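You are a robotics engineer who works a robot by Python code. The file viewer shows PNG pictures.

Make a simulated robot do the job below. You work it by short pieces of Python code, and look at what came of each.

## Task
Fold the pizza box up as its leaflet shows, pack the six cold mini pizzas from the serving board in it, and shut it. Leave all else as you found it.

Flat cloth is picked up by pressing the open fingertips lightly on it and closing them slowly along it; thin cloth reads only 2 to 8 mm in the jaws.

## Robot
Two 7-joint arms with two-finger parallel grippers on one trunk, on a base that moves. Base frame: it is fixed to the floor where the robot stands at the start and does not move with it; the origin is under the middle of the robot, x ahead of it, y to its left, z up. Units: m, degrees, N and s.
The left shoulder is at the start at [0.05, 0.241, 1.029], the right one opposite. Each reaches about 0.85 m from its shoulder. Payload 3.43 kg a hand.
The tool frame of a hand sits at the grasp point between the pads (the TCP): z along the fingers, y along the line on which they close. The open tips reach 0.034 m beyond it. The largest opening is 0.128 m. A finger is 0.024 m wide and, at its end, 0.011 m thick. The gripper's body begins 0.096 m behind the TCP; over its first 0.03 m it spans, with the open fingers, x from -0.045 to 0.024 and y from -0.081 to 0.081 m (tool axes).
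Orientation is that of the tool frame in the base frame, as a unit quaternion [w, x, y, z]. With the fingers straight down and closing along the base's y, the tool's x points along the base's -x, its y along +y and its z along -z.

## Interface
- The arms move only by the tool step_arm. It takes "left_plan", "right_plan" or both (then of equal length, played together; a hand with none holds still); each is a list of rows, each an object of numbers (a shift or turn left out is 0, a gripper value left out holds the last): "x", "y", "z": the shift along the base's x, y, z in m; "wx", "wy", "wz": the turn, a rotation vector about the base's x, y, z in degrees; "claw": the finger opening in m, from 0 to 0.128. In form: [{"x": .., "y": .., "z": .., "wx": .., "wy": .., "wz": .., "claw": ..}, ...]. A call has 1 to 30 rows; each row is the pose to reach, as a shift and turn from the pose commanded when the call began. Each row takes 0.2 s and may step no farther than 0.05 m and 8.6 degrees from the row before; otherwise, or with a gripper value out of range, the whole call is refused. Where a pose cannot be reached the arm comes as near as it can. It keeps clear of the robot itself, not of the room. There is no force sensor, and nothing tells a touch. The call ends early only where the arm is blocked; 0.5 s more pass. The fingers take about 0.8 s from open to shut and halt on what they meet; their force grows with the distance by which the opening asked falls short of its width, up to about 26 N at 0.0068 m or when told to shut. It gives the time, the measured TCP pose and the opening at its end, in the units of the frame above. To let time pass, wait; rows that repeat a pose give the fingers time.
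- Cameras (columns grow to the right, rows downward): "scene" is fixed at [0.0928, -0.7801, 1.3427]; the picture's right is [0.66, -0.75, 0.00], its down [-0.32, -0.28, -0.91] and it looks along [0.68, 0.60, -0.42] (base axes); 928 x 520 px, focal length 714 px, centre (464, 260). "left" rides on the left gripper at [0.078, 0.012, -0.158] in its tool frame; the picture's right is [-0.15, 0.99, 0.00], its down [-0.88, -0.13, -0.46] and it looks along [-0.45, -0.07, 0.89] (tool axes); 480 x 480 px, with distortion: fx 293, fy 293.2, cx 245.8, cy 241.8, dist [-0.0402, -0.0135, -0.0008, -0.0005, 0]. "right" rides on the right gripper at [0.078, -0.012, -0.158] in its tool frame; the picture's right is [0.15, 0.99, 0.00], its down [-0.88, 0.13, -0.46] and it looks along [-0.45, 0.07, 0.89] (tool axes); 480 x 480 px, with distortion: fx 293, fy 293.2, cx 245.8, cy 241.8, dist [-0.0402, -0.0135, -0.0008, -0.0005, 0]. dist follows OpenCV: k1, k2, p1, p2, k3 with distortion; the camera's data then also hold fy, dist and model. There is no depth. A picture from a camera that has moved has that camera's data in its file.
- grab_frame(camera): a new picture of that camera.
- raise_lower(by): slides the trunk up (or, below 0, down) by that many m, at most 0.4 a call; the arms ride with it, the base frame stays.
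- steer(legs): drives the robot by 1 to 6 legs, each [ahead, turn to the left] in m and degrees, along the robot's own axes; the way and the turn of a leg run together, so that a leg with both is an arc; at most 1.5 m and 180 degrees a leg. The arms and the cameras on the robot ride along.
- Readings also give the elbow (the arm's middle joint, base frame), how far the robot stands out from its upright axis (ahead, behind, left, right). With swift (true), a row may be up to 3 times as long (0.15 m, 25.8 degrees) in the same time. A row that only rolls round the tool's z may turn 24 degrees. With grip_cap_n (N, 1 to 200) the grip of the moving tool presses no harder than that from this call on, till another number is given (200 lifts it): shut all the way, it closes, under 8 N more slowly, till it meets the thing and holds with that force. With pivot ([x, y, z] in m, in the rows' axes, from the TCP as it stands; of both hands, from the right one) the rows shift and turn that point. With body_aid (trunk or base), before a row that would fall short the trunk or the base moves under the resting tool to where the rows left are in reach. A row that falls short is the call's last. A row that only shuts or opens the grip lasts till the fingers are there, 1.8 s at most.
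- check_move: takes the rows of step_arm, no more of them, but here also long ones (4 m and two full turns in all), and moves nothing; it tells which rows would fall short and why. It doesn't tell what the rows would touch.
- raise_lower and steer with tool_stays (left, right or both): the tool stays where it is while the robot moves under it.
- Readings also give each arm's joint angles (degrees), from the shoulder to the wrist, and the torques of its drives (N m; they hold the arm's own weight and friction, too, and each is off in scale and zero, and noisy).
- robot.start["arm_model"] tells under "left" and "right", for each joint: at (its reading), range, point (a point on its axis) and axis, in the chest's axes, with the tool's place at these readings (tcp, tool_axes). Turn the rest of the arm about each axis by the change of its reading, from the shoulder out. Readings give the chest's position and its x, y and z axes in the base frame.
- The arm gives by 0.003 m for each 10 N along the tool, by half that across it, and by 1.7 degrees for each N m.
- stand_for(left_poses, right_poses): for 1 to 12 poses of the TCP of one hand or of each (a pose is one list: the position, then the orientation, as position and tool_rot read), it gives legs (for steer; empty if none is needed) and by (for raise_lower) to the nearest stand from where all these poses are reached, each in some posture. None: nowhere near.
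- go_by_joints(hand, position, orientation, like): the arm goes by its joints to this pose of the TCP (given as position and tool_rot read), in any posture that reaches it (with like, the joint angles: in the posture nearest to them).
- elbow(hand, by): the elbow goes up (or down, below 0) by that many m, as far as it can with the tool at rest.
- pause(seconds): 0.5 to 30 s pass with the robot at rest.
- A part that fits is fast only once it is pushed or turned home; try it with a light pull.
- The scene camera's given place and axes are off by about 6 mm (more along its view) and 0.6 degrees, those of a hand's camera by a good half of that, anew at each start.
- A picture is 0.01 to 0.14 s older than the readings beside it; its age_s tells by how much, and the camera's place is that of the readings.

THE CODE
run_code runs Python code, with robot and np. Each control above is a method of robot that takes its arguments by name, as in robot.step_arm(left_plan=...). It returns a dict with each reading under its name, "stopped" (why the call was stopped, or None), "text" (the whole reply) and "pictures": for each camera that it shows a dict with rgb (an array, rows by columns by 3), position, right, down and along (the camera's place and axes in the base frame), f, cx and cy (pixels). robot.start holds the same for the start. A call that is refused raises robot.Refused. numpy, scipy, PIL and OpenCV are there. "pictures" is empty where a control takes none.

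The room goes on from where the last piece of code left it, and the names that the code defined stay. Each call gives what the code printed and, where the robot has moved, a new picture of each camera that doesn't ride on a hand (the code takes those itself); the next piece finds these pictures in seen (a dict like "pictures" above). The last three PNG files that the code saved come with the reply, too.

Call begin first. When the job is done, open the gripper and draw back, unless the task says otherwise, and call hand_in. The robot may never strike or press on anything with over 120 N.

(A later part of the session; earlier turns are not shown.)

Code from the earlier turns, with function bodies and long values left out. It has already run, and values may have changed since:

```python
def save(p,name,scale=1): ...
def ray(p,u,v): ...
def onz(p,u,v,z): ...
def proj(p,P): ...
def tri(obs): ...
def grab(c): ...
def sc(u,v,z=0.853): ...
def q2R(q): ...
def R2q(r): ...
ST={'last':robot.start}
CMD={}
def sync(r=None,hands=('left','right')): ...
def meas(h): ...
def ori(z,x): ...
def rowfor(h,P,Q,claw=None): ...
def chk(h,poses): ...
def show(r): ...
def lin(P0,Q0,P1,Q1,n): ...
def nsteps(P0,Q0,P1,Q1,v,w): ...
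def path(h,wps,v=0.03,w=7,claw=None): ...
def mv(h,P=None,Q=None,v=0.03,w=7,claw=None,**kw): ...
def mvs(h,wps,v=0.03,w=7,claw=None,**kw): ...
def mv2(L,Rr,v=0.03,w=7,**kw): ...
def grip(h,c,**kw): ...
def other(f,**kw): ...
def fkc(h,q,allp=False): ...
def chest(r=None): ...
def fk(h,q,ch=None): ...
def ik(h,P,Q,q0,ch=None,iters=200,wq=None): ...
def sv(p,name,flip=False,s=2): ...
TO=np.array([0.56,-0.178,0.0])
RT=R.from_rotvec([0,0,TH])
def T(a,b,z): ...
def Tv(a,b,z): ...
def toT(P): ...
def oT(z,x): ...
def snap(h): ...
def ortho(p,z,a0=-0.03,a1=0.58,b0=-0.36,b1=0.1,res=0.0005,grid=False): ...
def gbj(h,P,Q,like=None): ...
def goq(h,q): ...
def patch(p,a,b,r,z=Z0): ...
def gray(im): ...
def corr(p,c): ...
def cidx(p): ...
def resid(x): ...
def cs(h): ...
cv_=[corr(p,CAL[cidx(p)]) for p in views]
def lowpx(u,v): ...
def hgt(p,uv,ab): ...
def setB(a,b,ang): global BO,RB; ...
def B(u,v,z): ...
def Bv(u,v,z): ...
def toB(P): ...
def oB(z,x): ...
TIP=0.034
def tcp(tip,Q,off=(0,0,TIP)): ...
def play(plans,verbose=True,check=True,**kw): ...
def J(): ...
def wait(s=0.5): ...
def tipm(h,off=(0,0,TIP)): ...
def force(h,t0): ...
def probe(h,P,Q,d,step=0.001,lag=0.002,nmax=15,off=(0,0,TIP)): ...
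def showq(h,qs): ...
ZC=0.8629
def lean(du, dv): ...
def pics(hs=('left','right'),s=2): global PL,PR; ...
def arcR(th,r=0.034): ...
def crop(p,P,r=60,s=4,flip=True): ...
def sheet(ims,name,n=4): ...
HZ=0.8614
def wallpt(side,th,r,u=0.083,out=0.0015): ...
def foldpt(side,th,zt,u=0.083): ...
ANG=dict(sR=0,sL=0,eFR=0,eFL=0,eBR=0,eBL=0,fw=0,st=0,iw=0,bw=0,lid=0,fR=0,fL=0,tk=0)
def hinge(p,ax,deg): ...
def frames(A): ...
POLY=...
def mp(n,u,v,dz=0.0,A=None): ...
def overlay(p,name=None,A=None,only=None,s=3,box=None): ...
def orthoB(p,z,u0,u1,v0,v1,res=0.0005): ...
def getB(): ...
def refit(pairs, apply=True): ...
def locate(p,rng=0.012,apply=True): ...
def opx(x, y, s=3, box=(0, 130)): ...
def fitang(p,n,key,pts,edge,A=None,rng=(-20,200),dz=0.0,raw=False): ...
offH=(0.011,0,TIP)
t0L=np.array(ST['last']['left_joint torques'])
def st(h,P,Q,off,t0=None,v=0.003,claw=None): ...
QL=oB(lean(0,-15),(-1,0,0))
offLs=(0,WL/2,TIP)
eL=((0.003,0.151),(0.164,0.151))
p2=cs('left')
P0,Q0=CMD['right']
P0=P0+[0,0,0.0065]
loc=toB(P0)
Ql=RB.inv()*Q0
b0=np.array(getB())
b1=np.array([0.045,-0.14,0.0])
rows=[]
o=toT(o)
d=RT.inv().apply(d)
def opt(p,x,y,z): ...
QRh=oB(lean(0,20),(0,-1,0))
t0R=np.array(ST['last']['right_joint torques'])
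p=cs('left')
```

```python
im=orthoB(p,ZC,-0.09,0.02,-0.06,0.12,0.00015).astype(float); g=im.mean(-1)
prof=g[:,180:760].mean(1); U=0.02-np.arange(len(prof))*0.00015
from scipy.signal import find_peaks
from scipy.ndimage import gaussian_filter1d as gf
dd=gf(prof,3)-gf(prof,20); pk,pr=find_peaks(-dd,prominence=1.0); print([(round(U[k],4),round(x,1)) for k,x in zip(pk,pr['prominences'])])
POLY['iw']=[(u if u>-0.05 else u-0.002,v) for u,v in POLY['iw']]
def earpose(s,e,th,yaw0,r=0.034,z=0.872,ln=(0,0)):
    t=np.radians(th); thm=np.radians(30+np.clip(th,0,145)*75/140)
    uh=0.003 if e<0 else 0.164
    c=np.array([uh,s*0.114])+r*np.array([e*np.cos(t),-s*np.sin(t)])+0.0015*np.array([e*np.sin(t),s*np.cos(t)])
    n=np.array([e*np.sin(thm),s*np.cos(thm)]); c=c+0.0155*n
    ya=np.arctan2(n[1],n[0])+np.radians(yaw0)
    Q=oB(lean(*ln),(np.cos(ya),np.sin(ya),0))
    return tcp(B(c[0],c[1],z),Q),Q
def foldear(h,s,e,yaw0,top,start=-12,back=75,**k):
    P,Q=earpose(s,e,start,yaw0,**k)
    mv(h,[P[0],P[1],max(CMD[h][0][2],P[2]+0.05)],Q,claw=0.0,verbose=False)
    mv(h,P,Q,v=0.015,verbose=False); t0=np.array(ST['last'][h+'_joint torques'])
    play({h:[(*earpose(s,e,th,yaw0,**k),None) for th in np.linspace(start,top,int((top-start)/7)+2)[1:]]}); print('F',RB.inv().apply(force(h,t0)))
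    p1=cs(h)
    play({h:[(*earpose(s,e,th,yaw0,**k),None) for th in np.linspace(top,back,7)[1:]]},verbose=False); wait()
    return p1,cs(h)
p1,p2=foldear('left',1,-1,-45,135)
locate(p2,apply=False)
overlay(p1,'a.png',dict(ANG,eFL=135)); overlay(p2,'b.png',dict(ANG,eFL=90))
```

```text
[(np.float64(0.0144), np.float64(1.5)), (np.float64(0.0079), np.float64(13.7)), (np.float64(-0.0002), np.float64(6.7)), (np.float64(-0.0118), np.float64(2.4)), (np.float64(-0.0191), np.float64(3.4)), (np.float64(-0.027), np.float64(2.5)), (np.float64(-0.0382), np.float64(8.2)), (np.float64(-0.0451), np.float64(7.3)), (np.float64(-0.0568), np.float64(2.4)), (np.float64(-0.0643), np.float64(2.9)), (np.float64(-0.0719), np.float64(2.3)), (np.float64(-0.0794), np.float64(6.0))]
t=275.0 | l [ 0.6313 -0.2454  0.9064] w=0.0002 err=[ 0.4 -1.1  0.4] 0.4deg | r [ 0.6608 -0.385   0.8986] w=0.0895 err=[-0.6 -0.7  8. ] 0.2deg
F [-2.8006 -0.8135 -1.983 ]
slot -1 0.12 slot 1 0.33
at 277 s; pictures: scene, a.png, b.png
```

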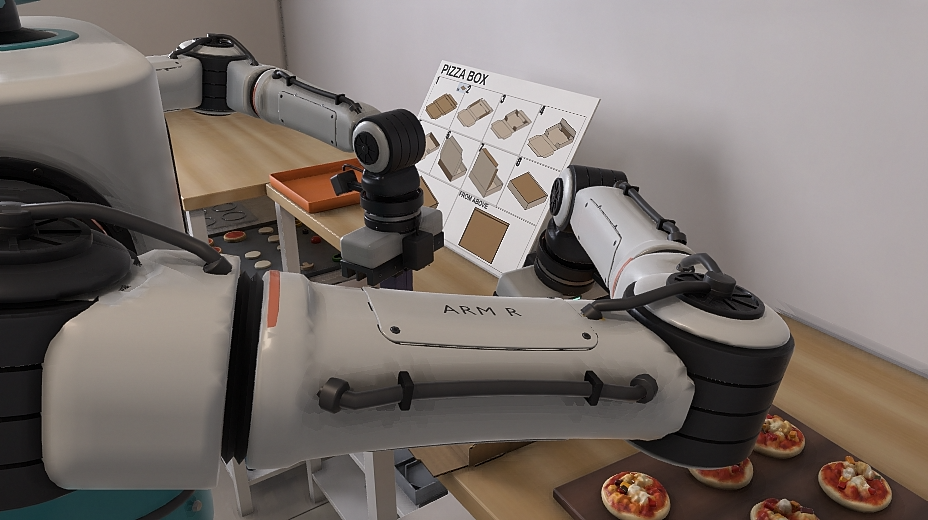

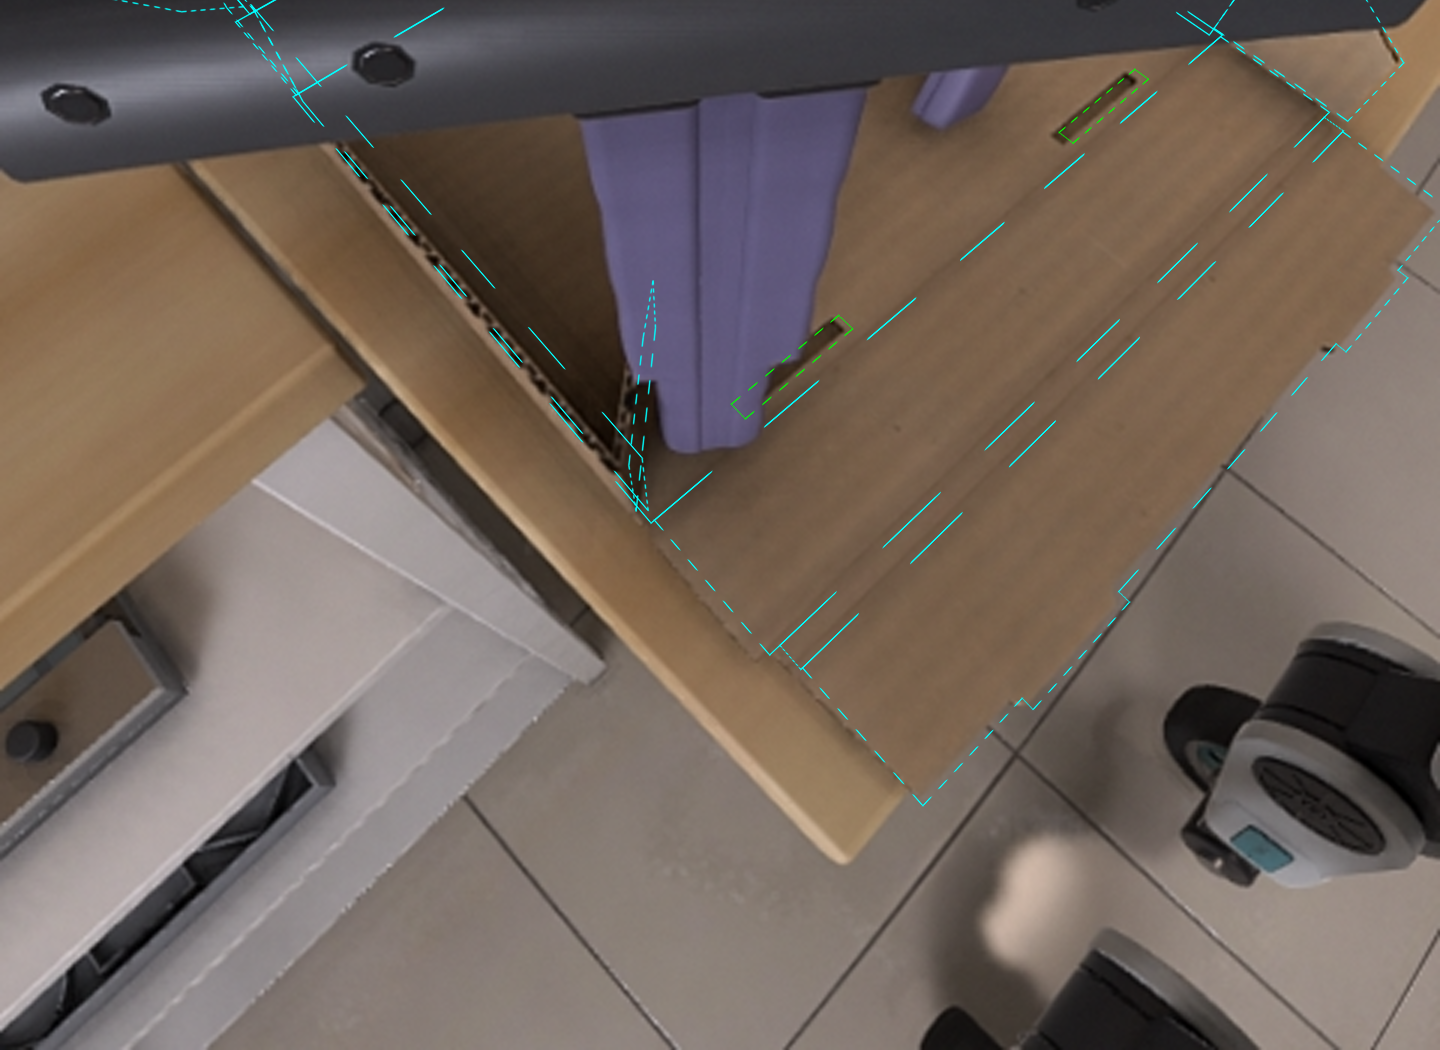

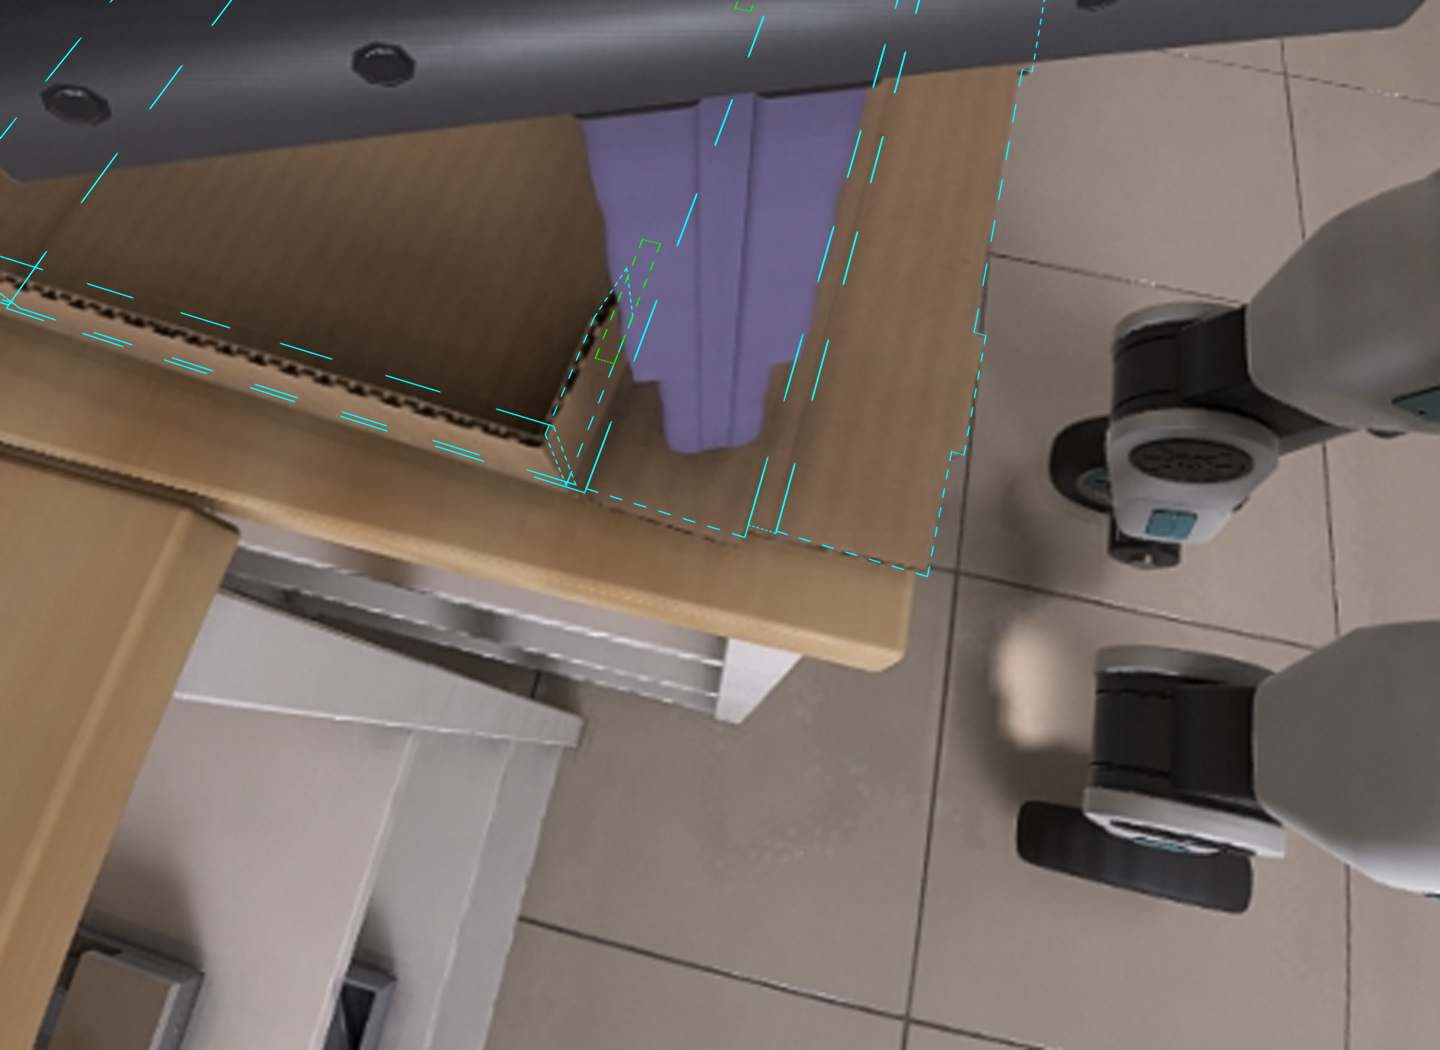

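```python
def handpts(w):
    pts=[]
    for sy in (-1,1):
        for x in (-0.012,0.012):
            for z,th in ((0.034,0.011),(-0.006,0.018),(-0.096,0.025)):
                pts+=[(x,sy*w/2,z),(x,sy*(w/2+th),z)]
        for x in (-0.045,0.03):
            for z in (-0.096,-0.16): pts.append((x,sy*0.085,z))
        for x in (0.06,0.11):
            for z in (-0.145,-0.19): pts.append((x,sy*0.03,z))
        for x in (-0.05,0.05):
            for z in (-0.19,-0.28): pts.append((x,sy*0.05,z))
    return np.array(pts)
def clear(P,Q,w):
    X=RT.inv().apply(np.array(P)+Q.apply(handpts(w))-TO)
    n=np.array([-0.868,0,0.496]); dl=(X-np.array([0.295,0,0.86]))@n
    d=np.maximum(np.maximum(dl,0.04-X[:,1]),X[:,2]-1.13)
    ont=X[:,0]>0
    return dict(leaf=round(d.min(),3),wall=round(0.548-X[:,0].max(),3),body_z=round(X[np.where(handpts(w)[:,2]<-0.05)[0],2].min()-0.86,3))
ANG['eFL']=87; ANG['sL']=88
print([clear(*earpose(1,1,th,135),0) for th in (-12,20,60,135)])
mv('left',CMD['left'][0]+[0,0,0.055],None,v=0.02,verbose=False)
p1,p2=foldear('left',1,1,135,138)
mv('left',CMD['left'][0]+[0,0,0.055],None,v=0.02,verbose=False)
mv('left',B(0.11,0.09,0.97),oB(lean(0,-5),(-1,0.2,0)),claw=0.128);wait()
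p=cs('left'); locate(p); ANG['eBL']=90; overlay(p,'a.png');overlay(p2,'b.png')
```

```text
[{'leaf': np.float64(0.03), 'wall': np.float64(0.205), 'body_z': np.float64(0.142)}, {'leaf': np.float64(0.042), 'wall': np.float64(0.215), 'body_z': np.float64(0.142)}, {'leaf': np.float64(0.029), 'wall': np.float64(0.205), 'body_z': np.float64(0.142)}, {'leaf': np.float64(0.074), 'wall': np.float64(0.221), 'body_z': np.float64(0.142)}]
t=287.7 | l [ 0.7659 -0.2894  0.9067] w=0.0002 err=[-1.7  0.2  0.7] 0.3deg | r [ 0.6609 -0.3849  0.8986] w=0.0895 err=[-0.5 -0.6  8. ] 0.2deg
F [1.3402 0.8791 2.087 ]
t=292.1 | l [ 0.7236 -0.271   0.9689] w=0.1276 err=[-2.7  0.8 -1.1] 0.5deg | r [ 0.661  -0.3849  0.8986] w=0.0895 err=[-0.4 -0.6  8. ] 0.2deg
slot -1 0.89 slot 1 0.52 shift mm [1. 1.] turn 0.00 resid 0.0
B [ 0.0697 -0.1298 -3.9809]
at 293 s; pictures: scene, a.png, b.png
```

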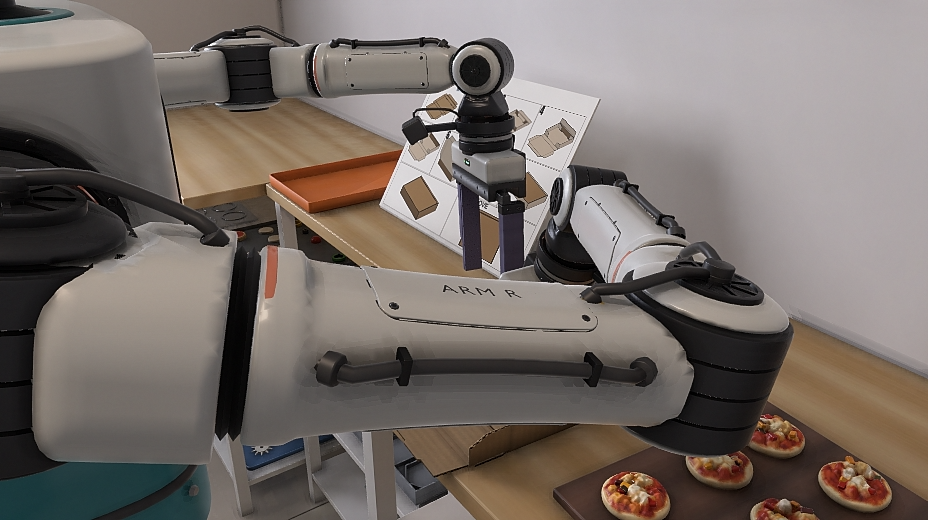

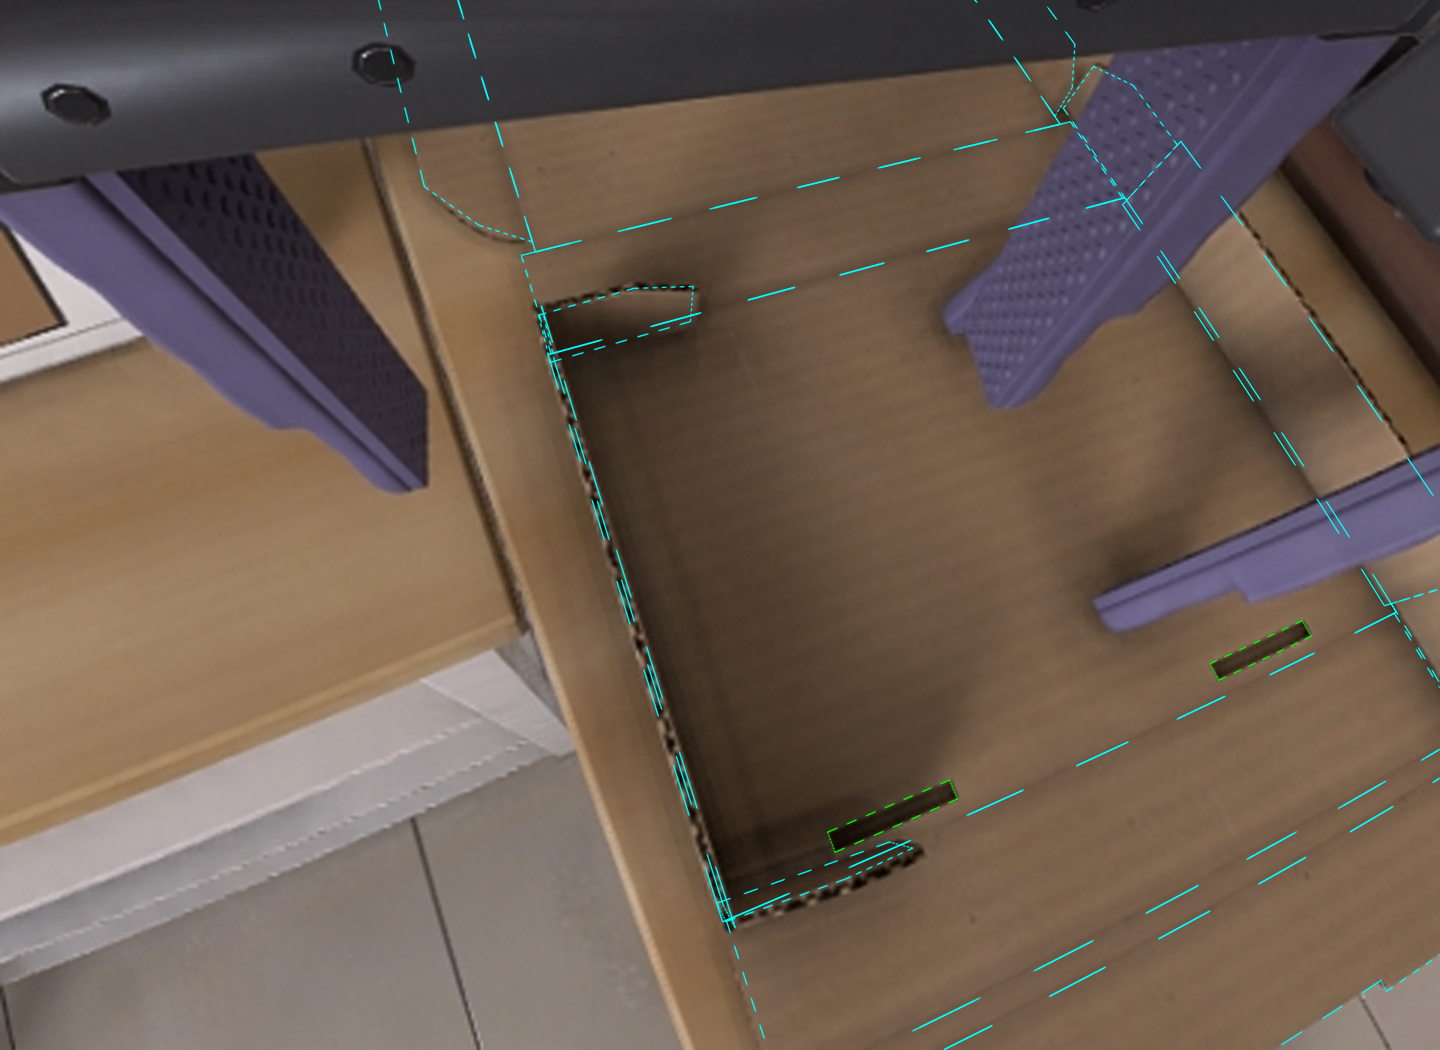

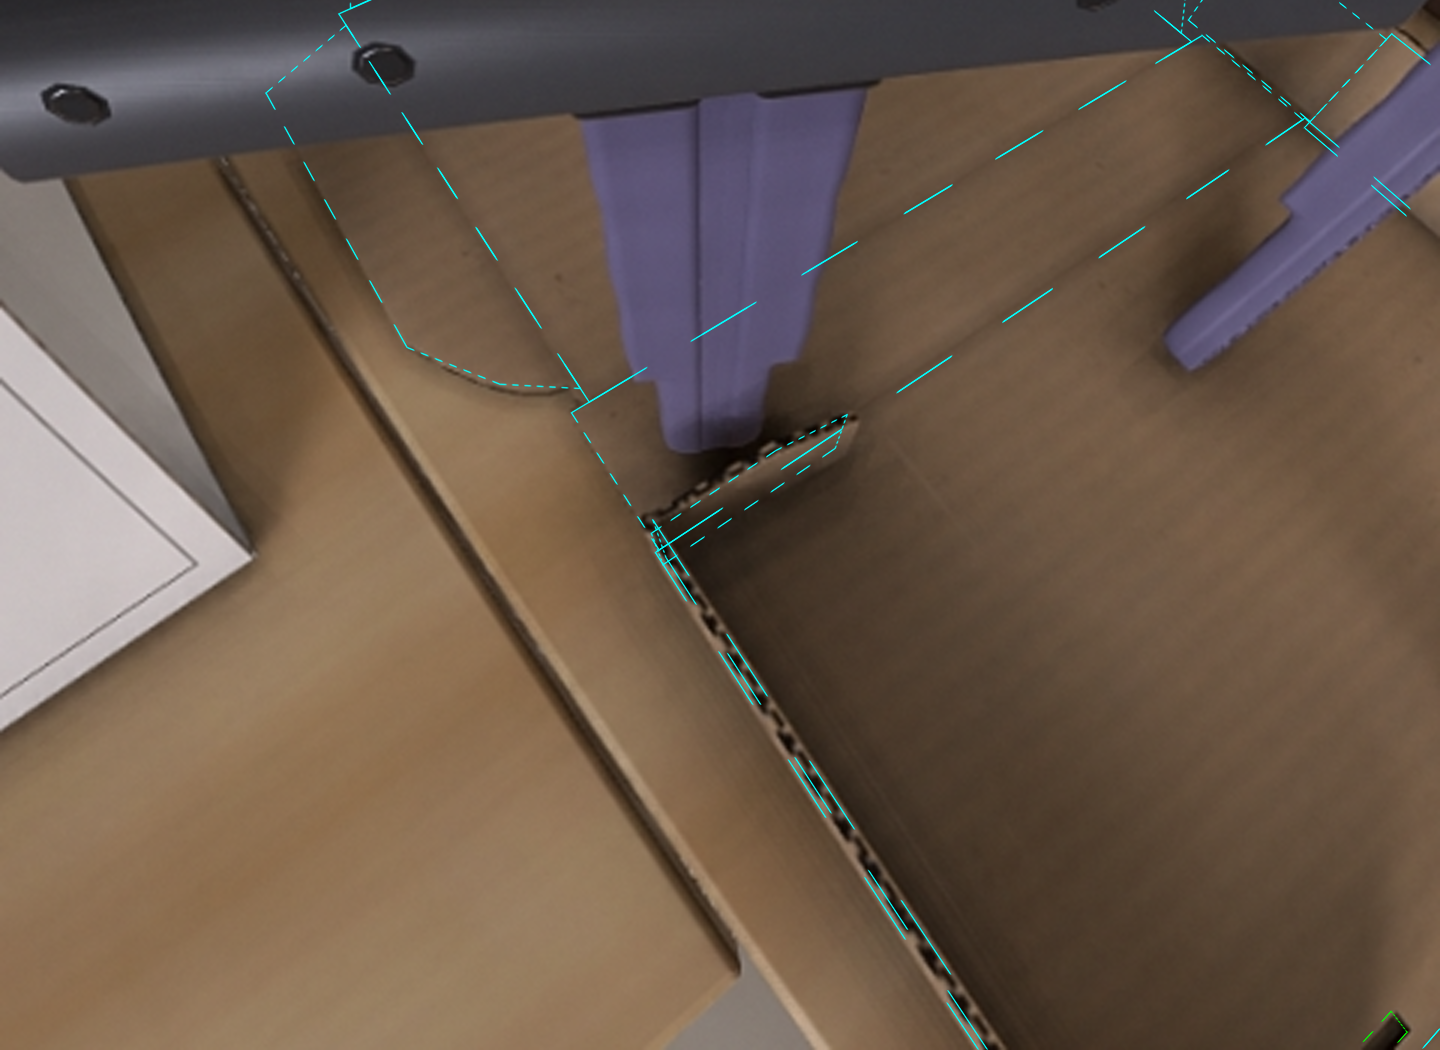

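```python
p1,pFL=foldear('left',1,-1,-45,139,start=65)
mv('left',CMD['left'][0]+[0,0,0.06],None,v=0.02,verbose=False)
mv('right',CMD['right'][0]+[0,0,0.07],None,v=0.015,verbose=False)
mv('right',B(0.05,-0.14,0.98),oB(lean(0,5),(-0.5,-1,0)),claw=0.0,verbose=False)
def hold(h,u=0.083,v=None,press=0.008,w=0.09,ln=20):
    s=1 if h=='left' else -1
    v=s*0.035 if v is None else v
    Q=oB(lean(0,-s*ln),(0,s,0))
    P=tcp(B(u,v,0.875),Q,offH)
    mv(h,[P[0],P[1],max(CMD[h][0][2],P[2]+0.04)],Q,claw=w,verbose=False)
    mv(h,P,Q,v=0.015,verbose=False); t0=np.array(ST['last'][h+'_joint torques'])
    mv(h,tcp(B(u,v,ZC-press),Q,offH),Q,v=0.006,verbose=False); print('hold',RB.inv().apply(force(h,t0)),toB(tipm(h,offH)))
hold('left')
p1,pFR=foldear('right',-1,-1,45,140)
mv('right',CMD['right'][0]+[0,0,0.055],None,v=0.02,verbose=False)
p1,pBR=foldear('right',-1,1,-135,138)
mv('right',CMD['right'][0]+[0,0,0.055],None,v=0.02,verbose=False)
mv('right',B(0.11,-0.09,0.97),oB(lean(0,5),(-1,-0.2,0)),claw=0.128);wait()
p=cs('right'); locate(p); ANG.update(eBR=90,eFR=90,eFL=90); overlay(p,'a.png');overlay(pFL,'b.png')
```

```text
t=298.6 | l [ 0.634  -0.2433  0.9048] w=0.0000 err=[-0.3 -0.1 -1.2] 0.1deg | r [ 0.661  -0.3849  0.8986] w=0.0895 err=[-0.4 -0.6  8. ] 0.2deg
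F [-2.9212 -0.547   1.282 ]
hold [-2.111   2.1312 13.5713] [0.0829 0.0332 0.8628]
t=317.9 | l [ 0.6841 -0.3153  0.8985] w=0.0902 err=[-0.7 -1.8  7.9] 0.1deg | r [ 0.5789 -0.4063  0.9061] w=0.0001 err=[-0.2  1.5  0.1] 0.1deg
F [-1.3626  1.5359 -1.2915]
t=330.3 | l [ 0.6842 -0.3155  0.8985] w=0.0902 err=[-0.6 -2.   7.9] 0.1deg | r [ 0.7136 -0.4517  0.9066] w=0.0001 err=[0.1 1.  0.6] 0.4deg
F [ 0.5566 -0.2974  2.445 ]
t=334.8 | l [ 0.6843 -0.3155  0.8985] w=0.0902 err=[-0.5 -2.   7.9] 0.3deg | r [ 0.6695 -0.4408  0.9704] w=0.1280 err=[-0.4  0.9  0.4] 0.3deg
slot -1 0.5 slot 1 0.43
at 335 s; pictures: scene, a.png, b.png
```

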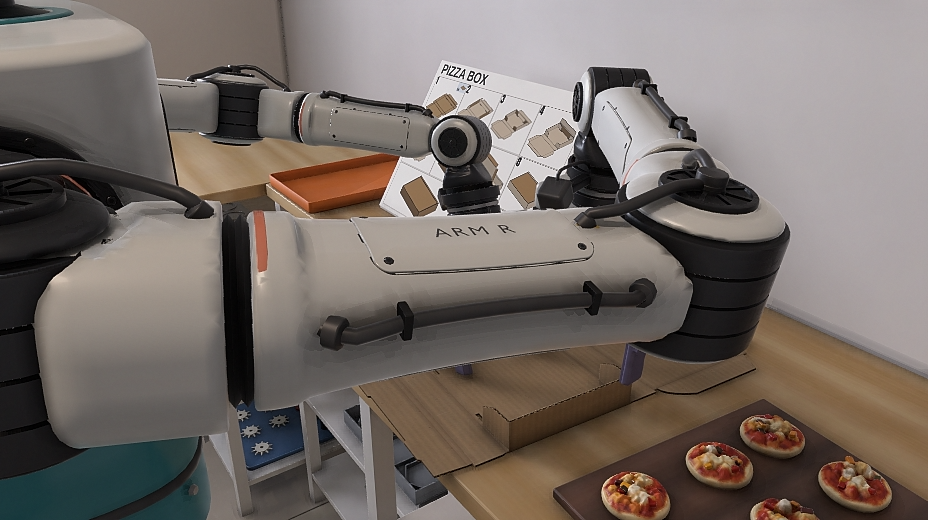

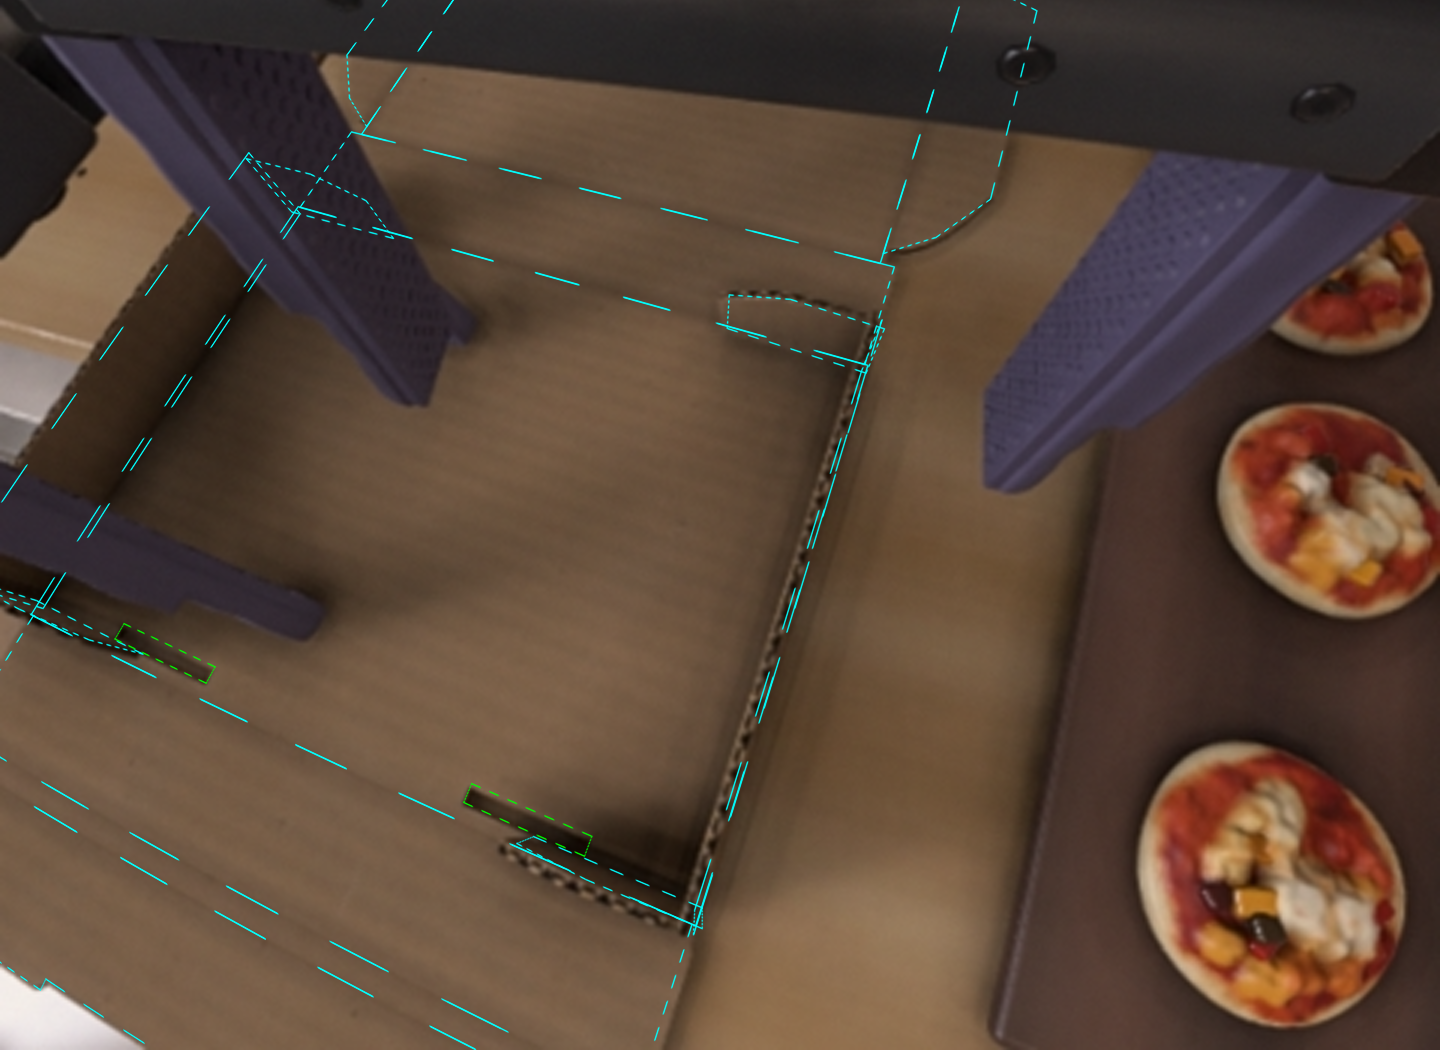

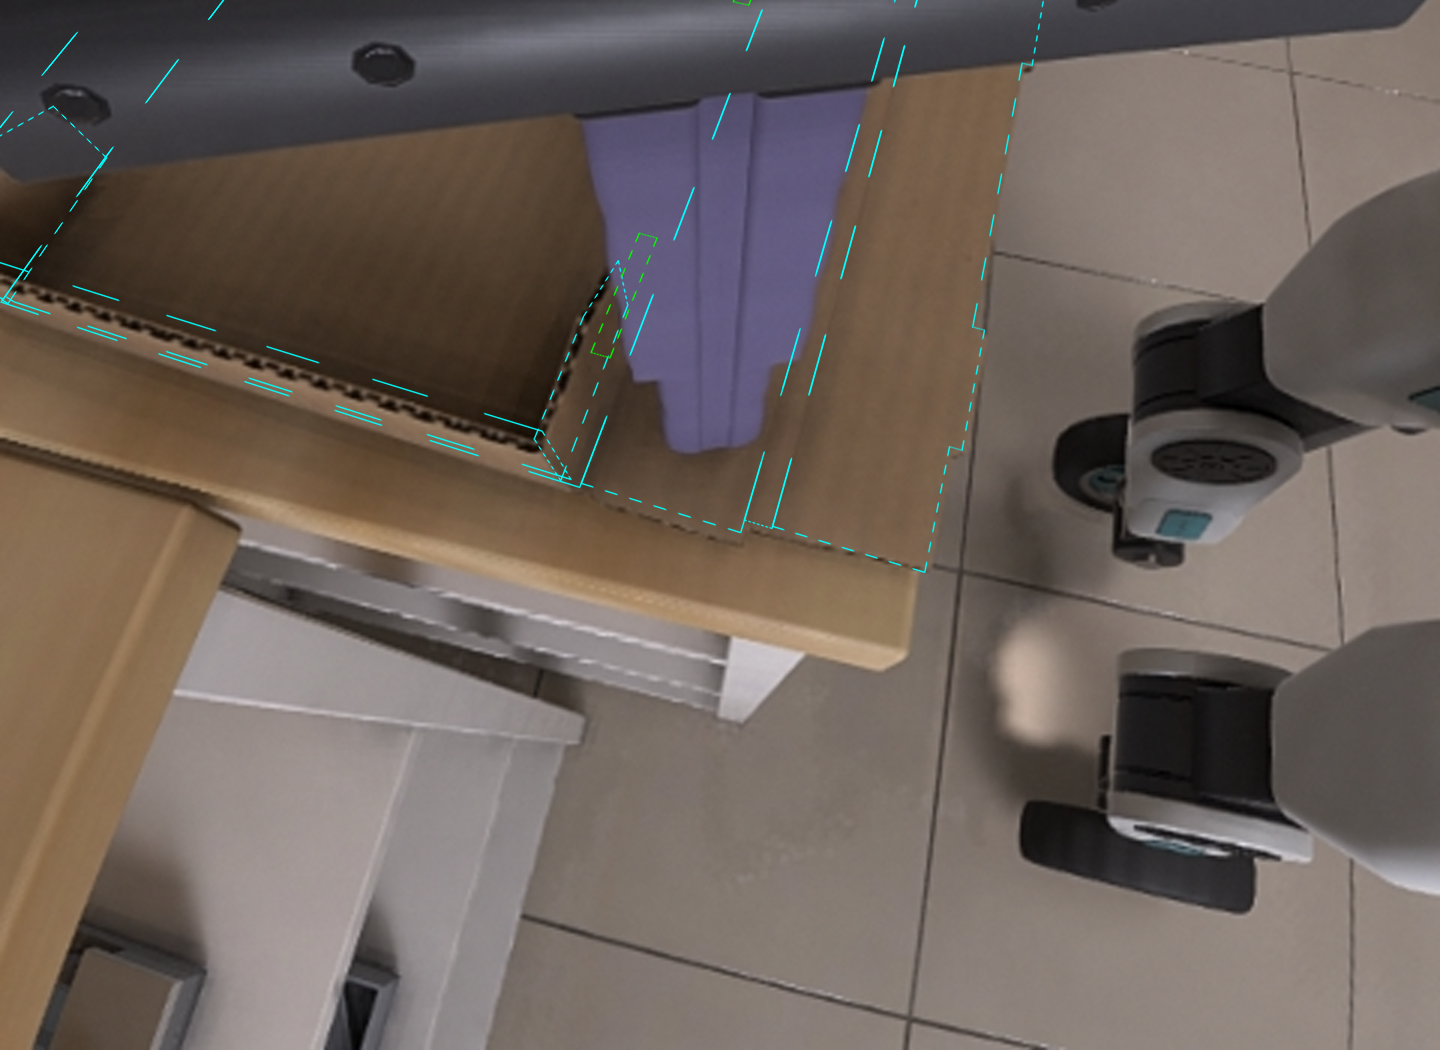

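```python
ANG.update(sR=87,sL=87,eFR=89,eFL=90,eBL=92,eBR=90)
mv('left',CMD['left'][0]+[0,0,0.02],None,v=0.01,verbose=False)
mv('right',B(-0.02,-0.10,0.99),oB(lean(0,0),(-0.5,-1,0)),claw=0.0,verbose=False)
hold('left',u=0.108,v=0.045,press=0.011,w=0.07,ln=28)
def QF(tilt): return oB(lean(tilt,0),(0,-1,0))
print('tool y in B',RB.inv().apply(QF(0).apply([0,1,0])))
sy=np.sign(RB.inv().apply(QF(0).apply([0,1,0]))[0])
def offFar(W): return (0,sy*(W/2+0.0105),TIP)
def offPad(W): return (0,sy*(W/2),TIP)
VF=-0.008
Q=QF(35)
mvs('right',[(tcp(B(-0.10,VF,0.92),Q,offFar(0)),Q),(tcp(B(-0.088,VF,0.862),Q,offFar(0)),Q)]);wait();J()
p=cs('right'); locate(p,apply=False); overlay(p,'a.png'); print(toT(B(-0.08,VF,0)))
```

```text
hold [-4.4202  3.2698 17.6448] [0.1086 0.0456 0.8631]
tool y in B [-1. -0.  0.]
right hand would fall short: row 7, 8, 9 (row 7: the arm would meet the robot's body; short by 0.014 m and 4.0 degrees; another posture of the arm reaches the last pose; with body_aid the robot looks for a place from which the rows are in reach)
Traceback (most recent call last):
  File "code52", line 13, in <module>
    mvs('right',[(tcp(B(-0.10,VF,0.92),Q,offFar(0)),Q),(tcp(B(-0.088,VF,0.862),Q,offFar(0)),Q)]);wait();J()
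    ~~~^^^^^^^^^^^^^^^^^^^^^^^^^^^^^^^^^^^^^^^^^^^^^^^^^^^^^^^^^^^^^^^^^^^^^^^^^^^^^^^^^^^^^^^^^
  File "code5", line 40, in mvs
    return play({h:path(h,wps,v,w,claw)},**kw)
  File "code24", line 10, in play
    print(t); raise RuntimeError('check failed')
              ^^^^^^^^^^^^^^^^^^^^^^^^^^^^^^^^^^
RuntimeError: check failed
at 342 s; pictures: scene
```

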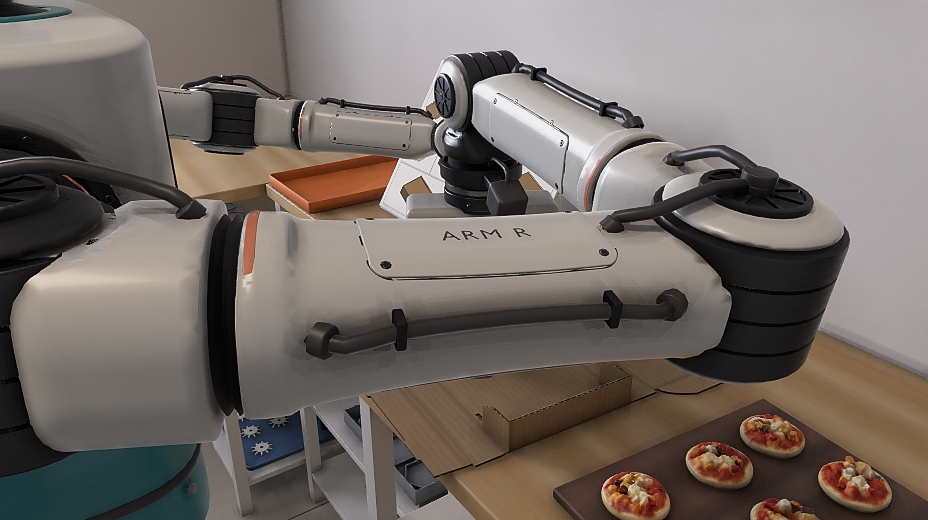

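```python
mv('left',CMD['left'][0]+[0,0,0.07],None,v=0.02,verbose=False)
r=other('steer',legs=[[-0.05,0]]); print(r['robot x, y, heading'],r['chest position'])
hold('left',u=0.108,v=0.045,press=0.011,w=0.07,ln=28)
Q=QF(33)
mvs('right',[(tcp(B(-0.10,VF,0.92),Q,offFar(0)),Q),(tcp(B(-0.090,VF,0.862),Q,offFar(0)),Q)]);wait();J()
p=cs('right'); locate(p,apply=False); overlay(p,'a.png'); print(toT(B(-0.08,VF,0)))
```

```text
t=344.1 | l [ 0.6642 -0.293   0.9575] w=0.0705 err=[0. 0. 0.] 0.0deg | r [ 0.4943 -0.3957  0.9917] w=0.0000 err=[0. 0. 0.] 0.0deg
[0.122, -0.2402, -15.7] [0.1242, -0.2399, 1.2129]
hold [-5.9418  5.4957 21.5263] [0.11   0.0449 0.8624]
t=351.0 | l [ 0.7152 -0.3078  0.8975] w=0.0705 err=[ 2.  -0.5 10.4] 0.5deg | r [ 0.4813 -0.2911  0.8841] w=0.0000 err=[ 0.5  0.1 -0.7] 0.3deg
L [72.9, 23.4, -76.8, 56.1, 99.5, -73.6, -66.1] R [83.4, -3.0, -110.7, 113.1, 47.8, -92.9, 35.3]
slot -1 0.43 slot 1 0.66 [-0.0106 -0.1322  0.    ]
at 352 s; pictures: scene, a.png
```

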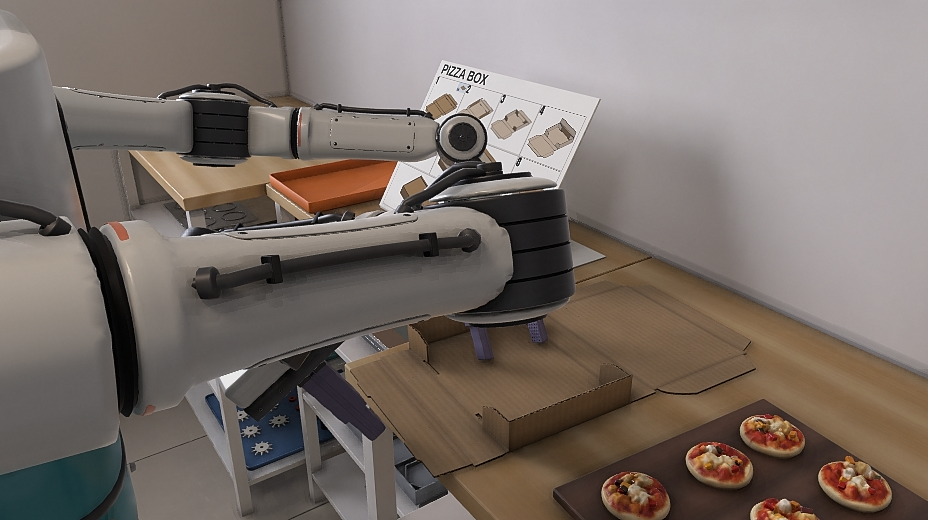

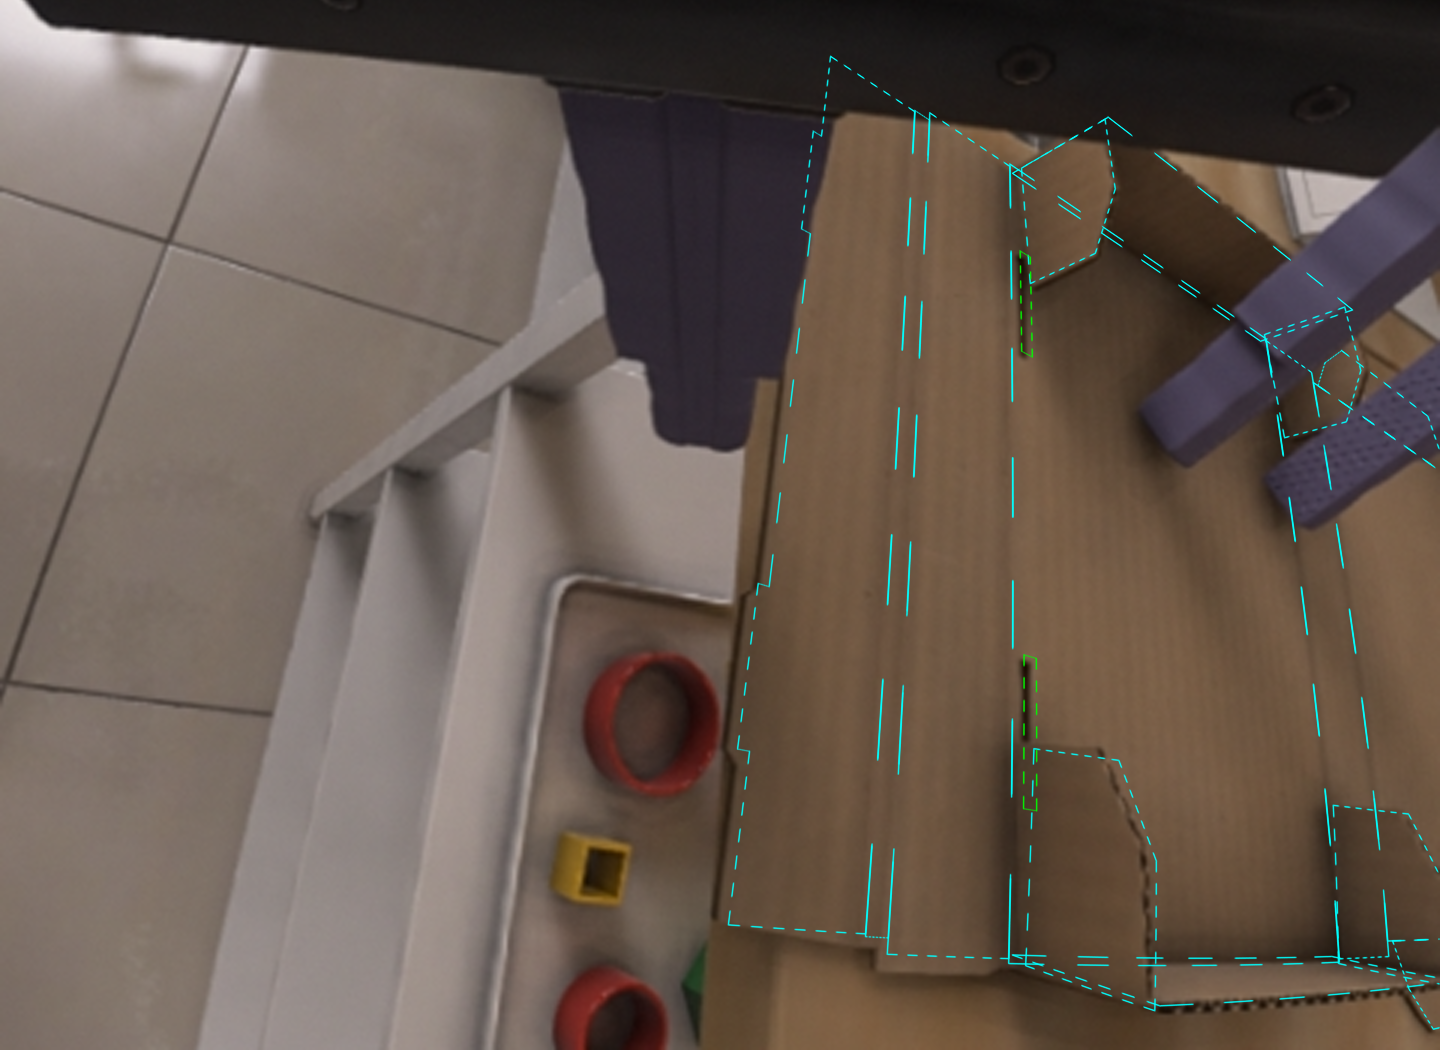

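```python
refit([((0.007,0.0445),opt(p,1025,356,ZC)[:2]),((0.007,-0.0445),opt(p,1026,657,ZC)[:2]),((-0.080,-0.1095),opt(p,719,917,ZC)[:2]),((-0.0385,-0.113),opt(p,876,972,ZC)[:2]),((0.0,0.114),opt(p,1010,168,ZC)[:2])])
t0R=np.array(ST['last']['right_joint torques'])
def fpt(th,r,out=0.0015):
    t=np.radians(th); return B(-r*np.cos(t)-out*np.sin(t),VF,HZ+r*np.sin(t)-out*np.cos(t))
Q=QF(33); zt=Q.apply([0,0,1])
st('right',B(-0.086,VF,0.852),Q,offFar(0),t0R)
for ths in [(0,2,5,8),(12,16,20,25),(30,35,40,45,50,55)]:
    play({'right':[(tcp(fpt(th,0.0775)+0.008*zt,Q,offFar(0)),Q,None) for th in ths]},verbose=False)
    f=RB.inv().apply(force('right',t0R)); print(ths[-1],toB(fpt(ths[-1],0.0775)+0.008*zt),toB(tipm('right',offFar(0))),f)
p=cs('right'); overlay(p,'a.png',dict(ANG,fw=50,st=5,iw=5))
```

```text
shift mm [-1.0769 -1.3592] turn -0.70 resid 2.4863171705713087
B [ 0.0686 -0.1311 -4.6811]
cmd [-0.086 -0.008  0.852] got [-0.0845 -0.008   0.8512] F [0.6 0.2 0.2] 0.0
8 [-0.0726 -0.008   0.864 ] [-0.0743 -0.0074  0.8627] [-2.721   1.4548 -2.5675]
25 [-0.0665 -0.008   0.8861] [-0.0672 -0.0066  0.8854] [-2.9836  0.9072 -2.8273]
55 [-0.0413 -0.008   0.9173] [-0.0415 -0.0076  0.9171] [-5.5904  0.4109 -1.1231]
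at 357 s; pictures: scene, a.png
```

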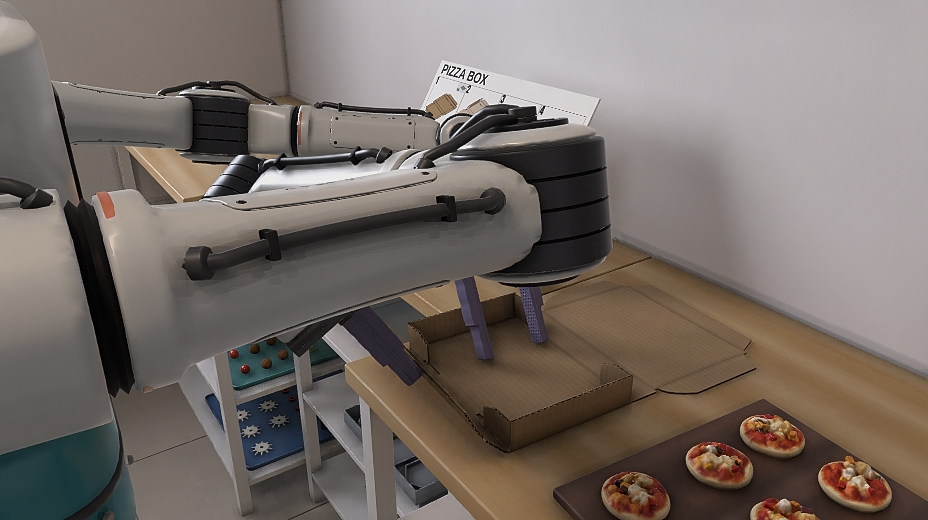

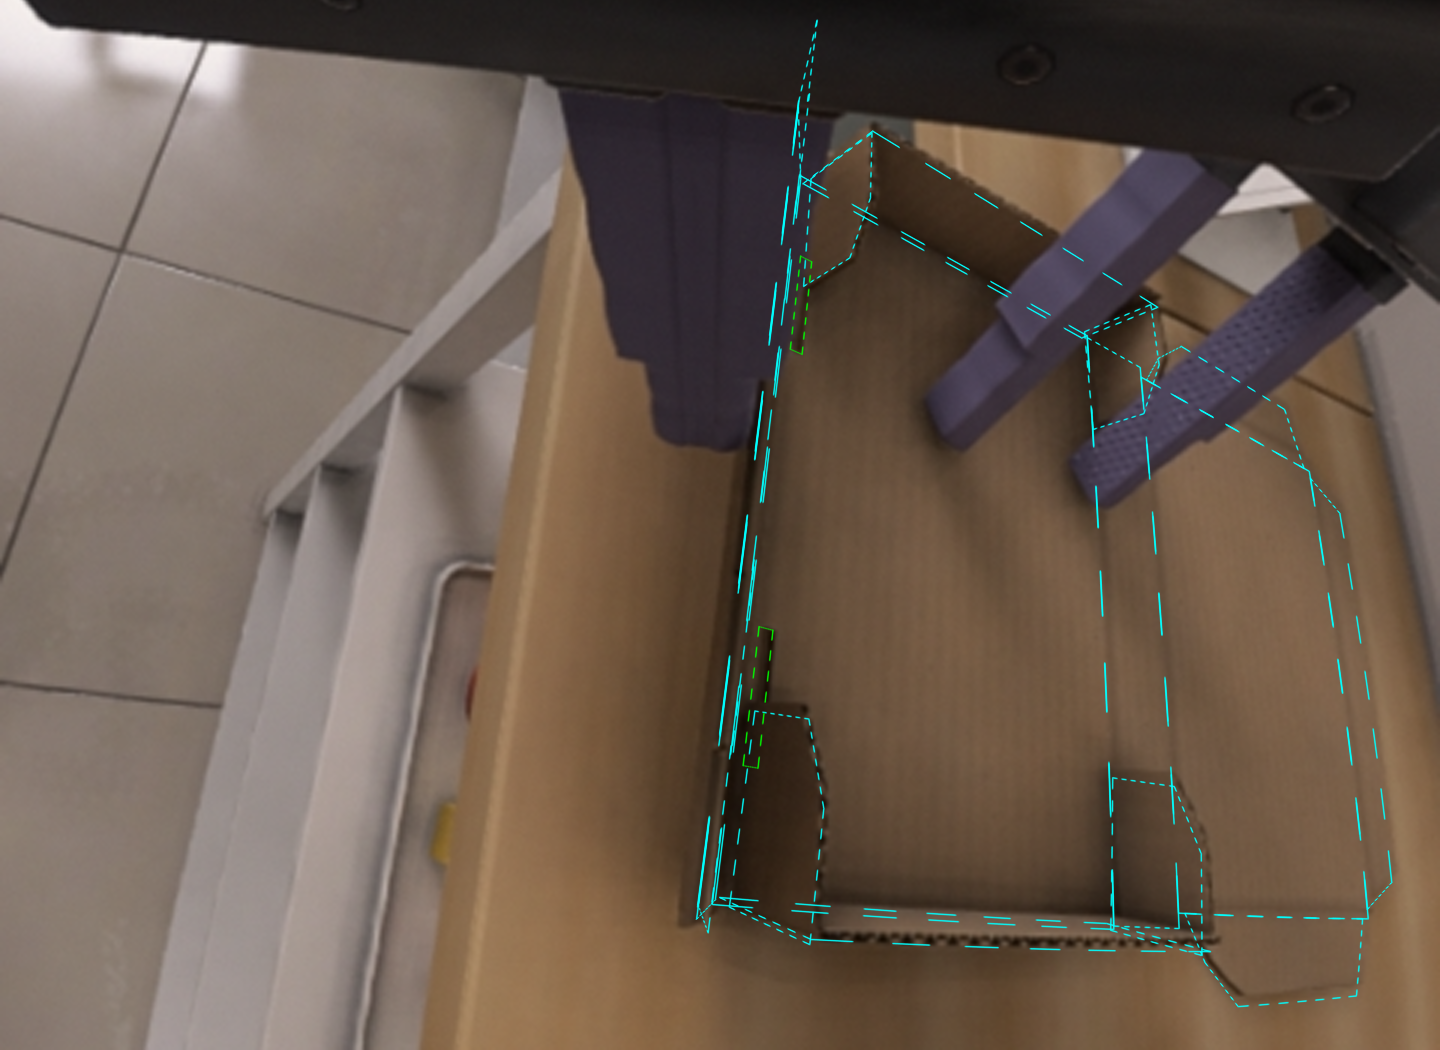

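```python
setB(0.0692,-0.1305,-4.2)
def ipt(fw,ph,rho):
    return mp('iw',-0.045-rho,VF,-0.0015,dict(ANG,fw=fw,st=ph/2,iw=ph/2))
def rowsF(seq,W=0):
    out=[]
    for fw,ph,rho in seq:
        Q=QF(float(np.clip(90-fw-ph,0,33))); out.append((tcp(ipt(fw,ph,rho),Q,offFar(W)),Q,None))
    return out
ims=[]
for seq in [[(53,12,.027),(58,13,.027),(63,14,.027),(68,16,.027),(73,18,.027),(78,20,.027)],[(83,22,.027),(88,24,.027),(90,32,.027),(90,40,.027)],[(90,48,.027),(90,56,.027),(90,64,.027)]]:
    play({'right':rowsF(seq)},verbose=False)
    print(seq[-1],toB(ipt(*seq[-1])),toB(tipm('right',offFar(0))),RB.inv().apply(force('right',t0R)),toB(tipm('left',offH)))
    ims.append(crop(cs('scene'),B(0.0,-0.06,0.89),r=80,s=3))
sheet(ims,'seq.png',3)
p=cs('right'); overlay(p,'a.png',dict(ANG,fw=90,st=30,iw=30))
```

```text
(78, 20, 0.027) [-0.006  -0.008   0.9325] [-0.0064 -0.0085  0.9332] [-4.1536 -0.2237 -4.3777] [0.111  0.0454 0.8638]
(90, 40, 0.027) [ 0.0184 -0.008   0.9277] [ 0.0165 -0.007   0.9304] [-5.7653 -0.4243 -1.5025] [0.1111 0.0453 0.8638]
(90, 64, 0.027) [ 0.0271 -0.008   0.9186] [ 0.0283 -0.0074  0.9214] [-2.8309  0.7243  0.8774] [0.1112 0.0453 0.8638]
at 360 s; pictures: scene, seq.png, a.png
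```

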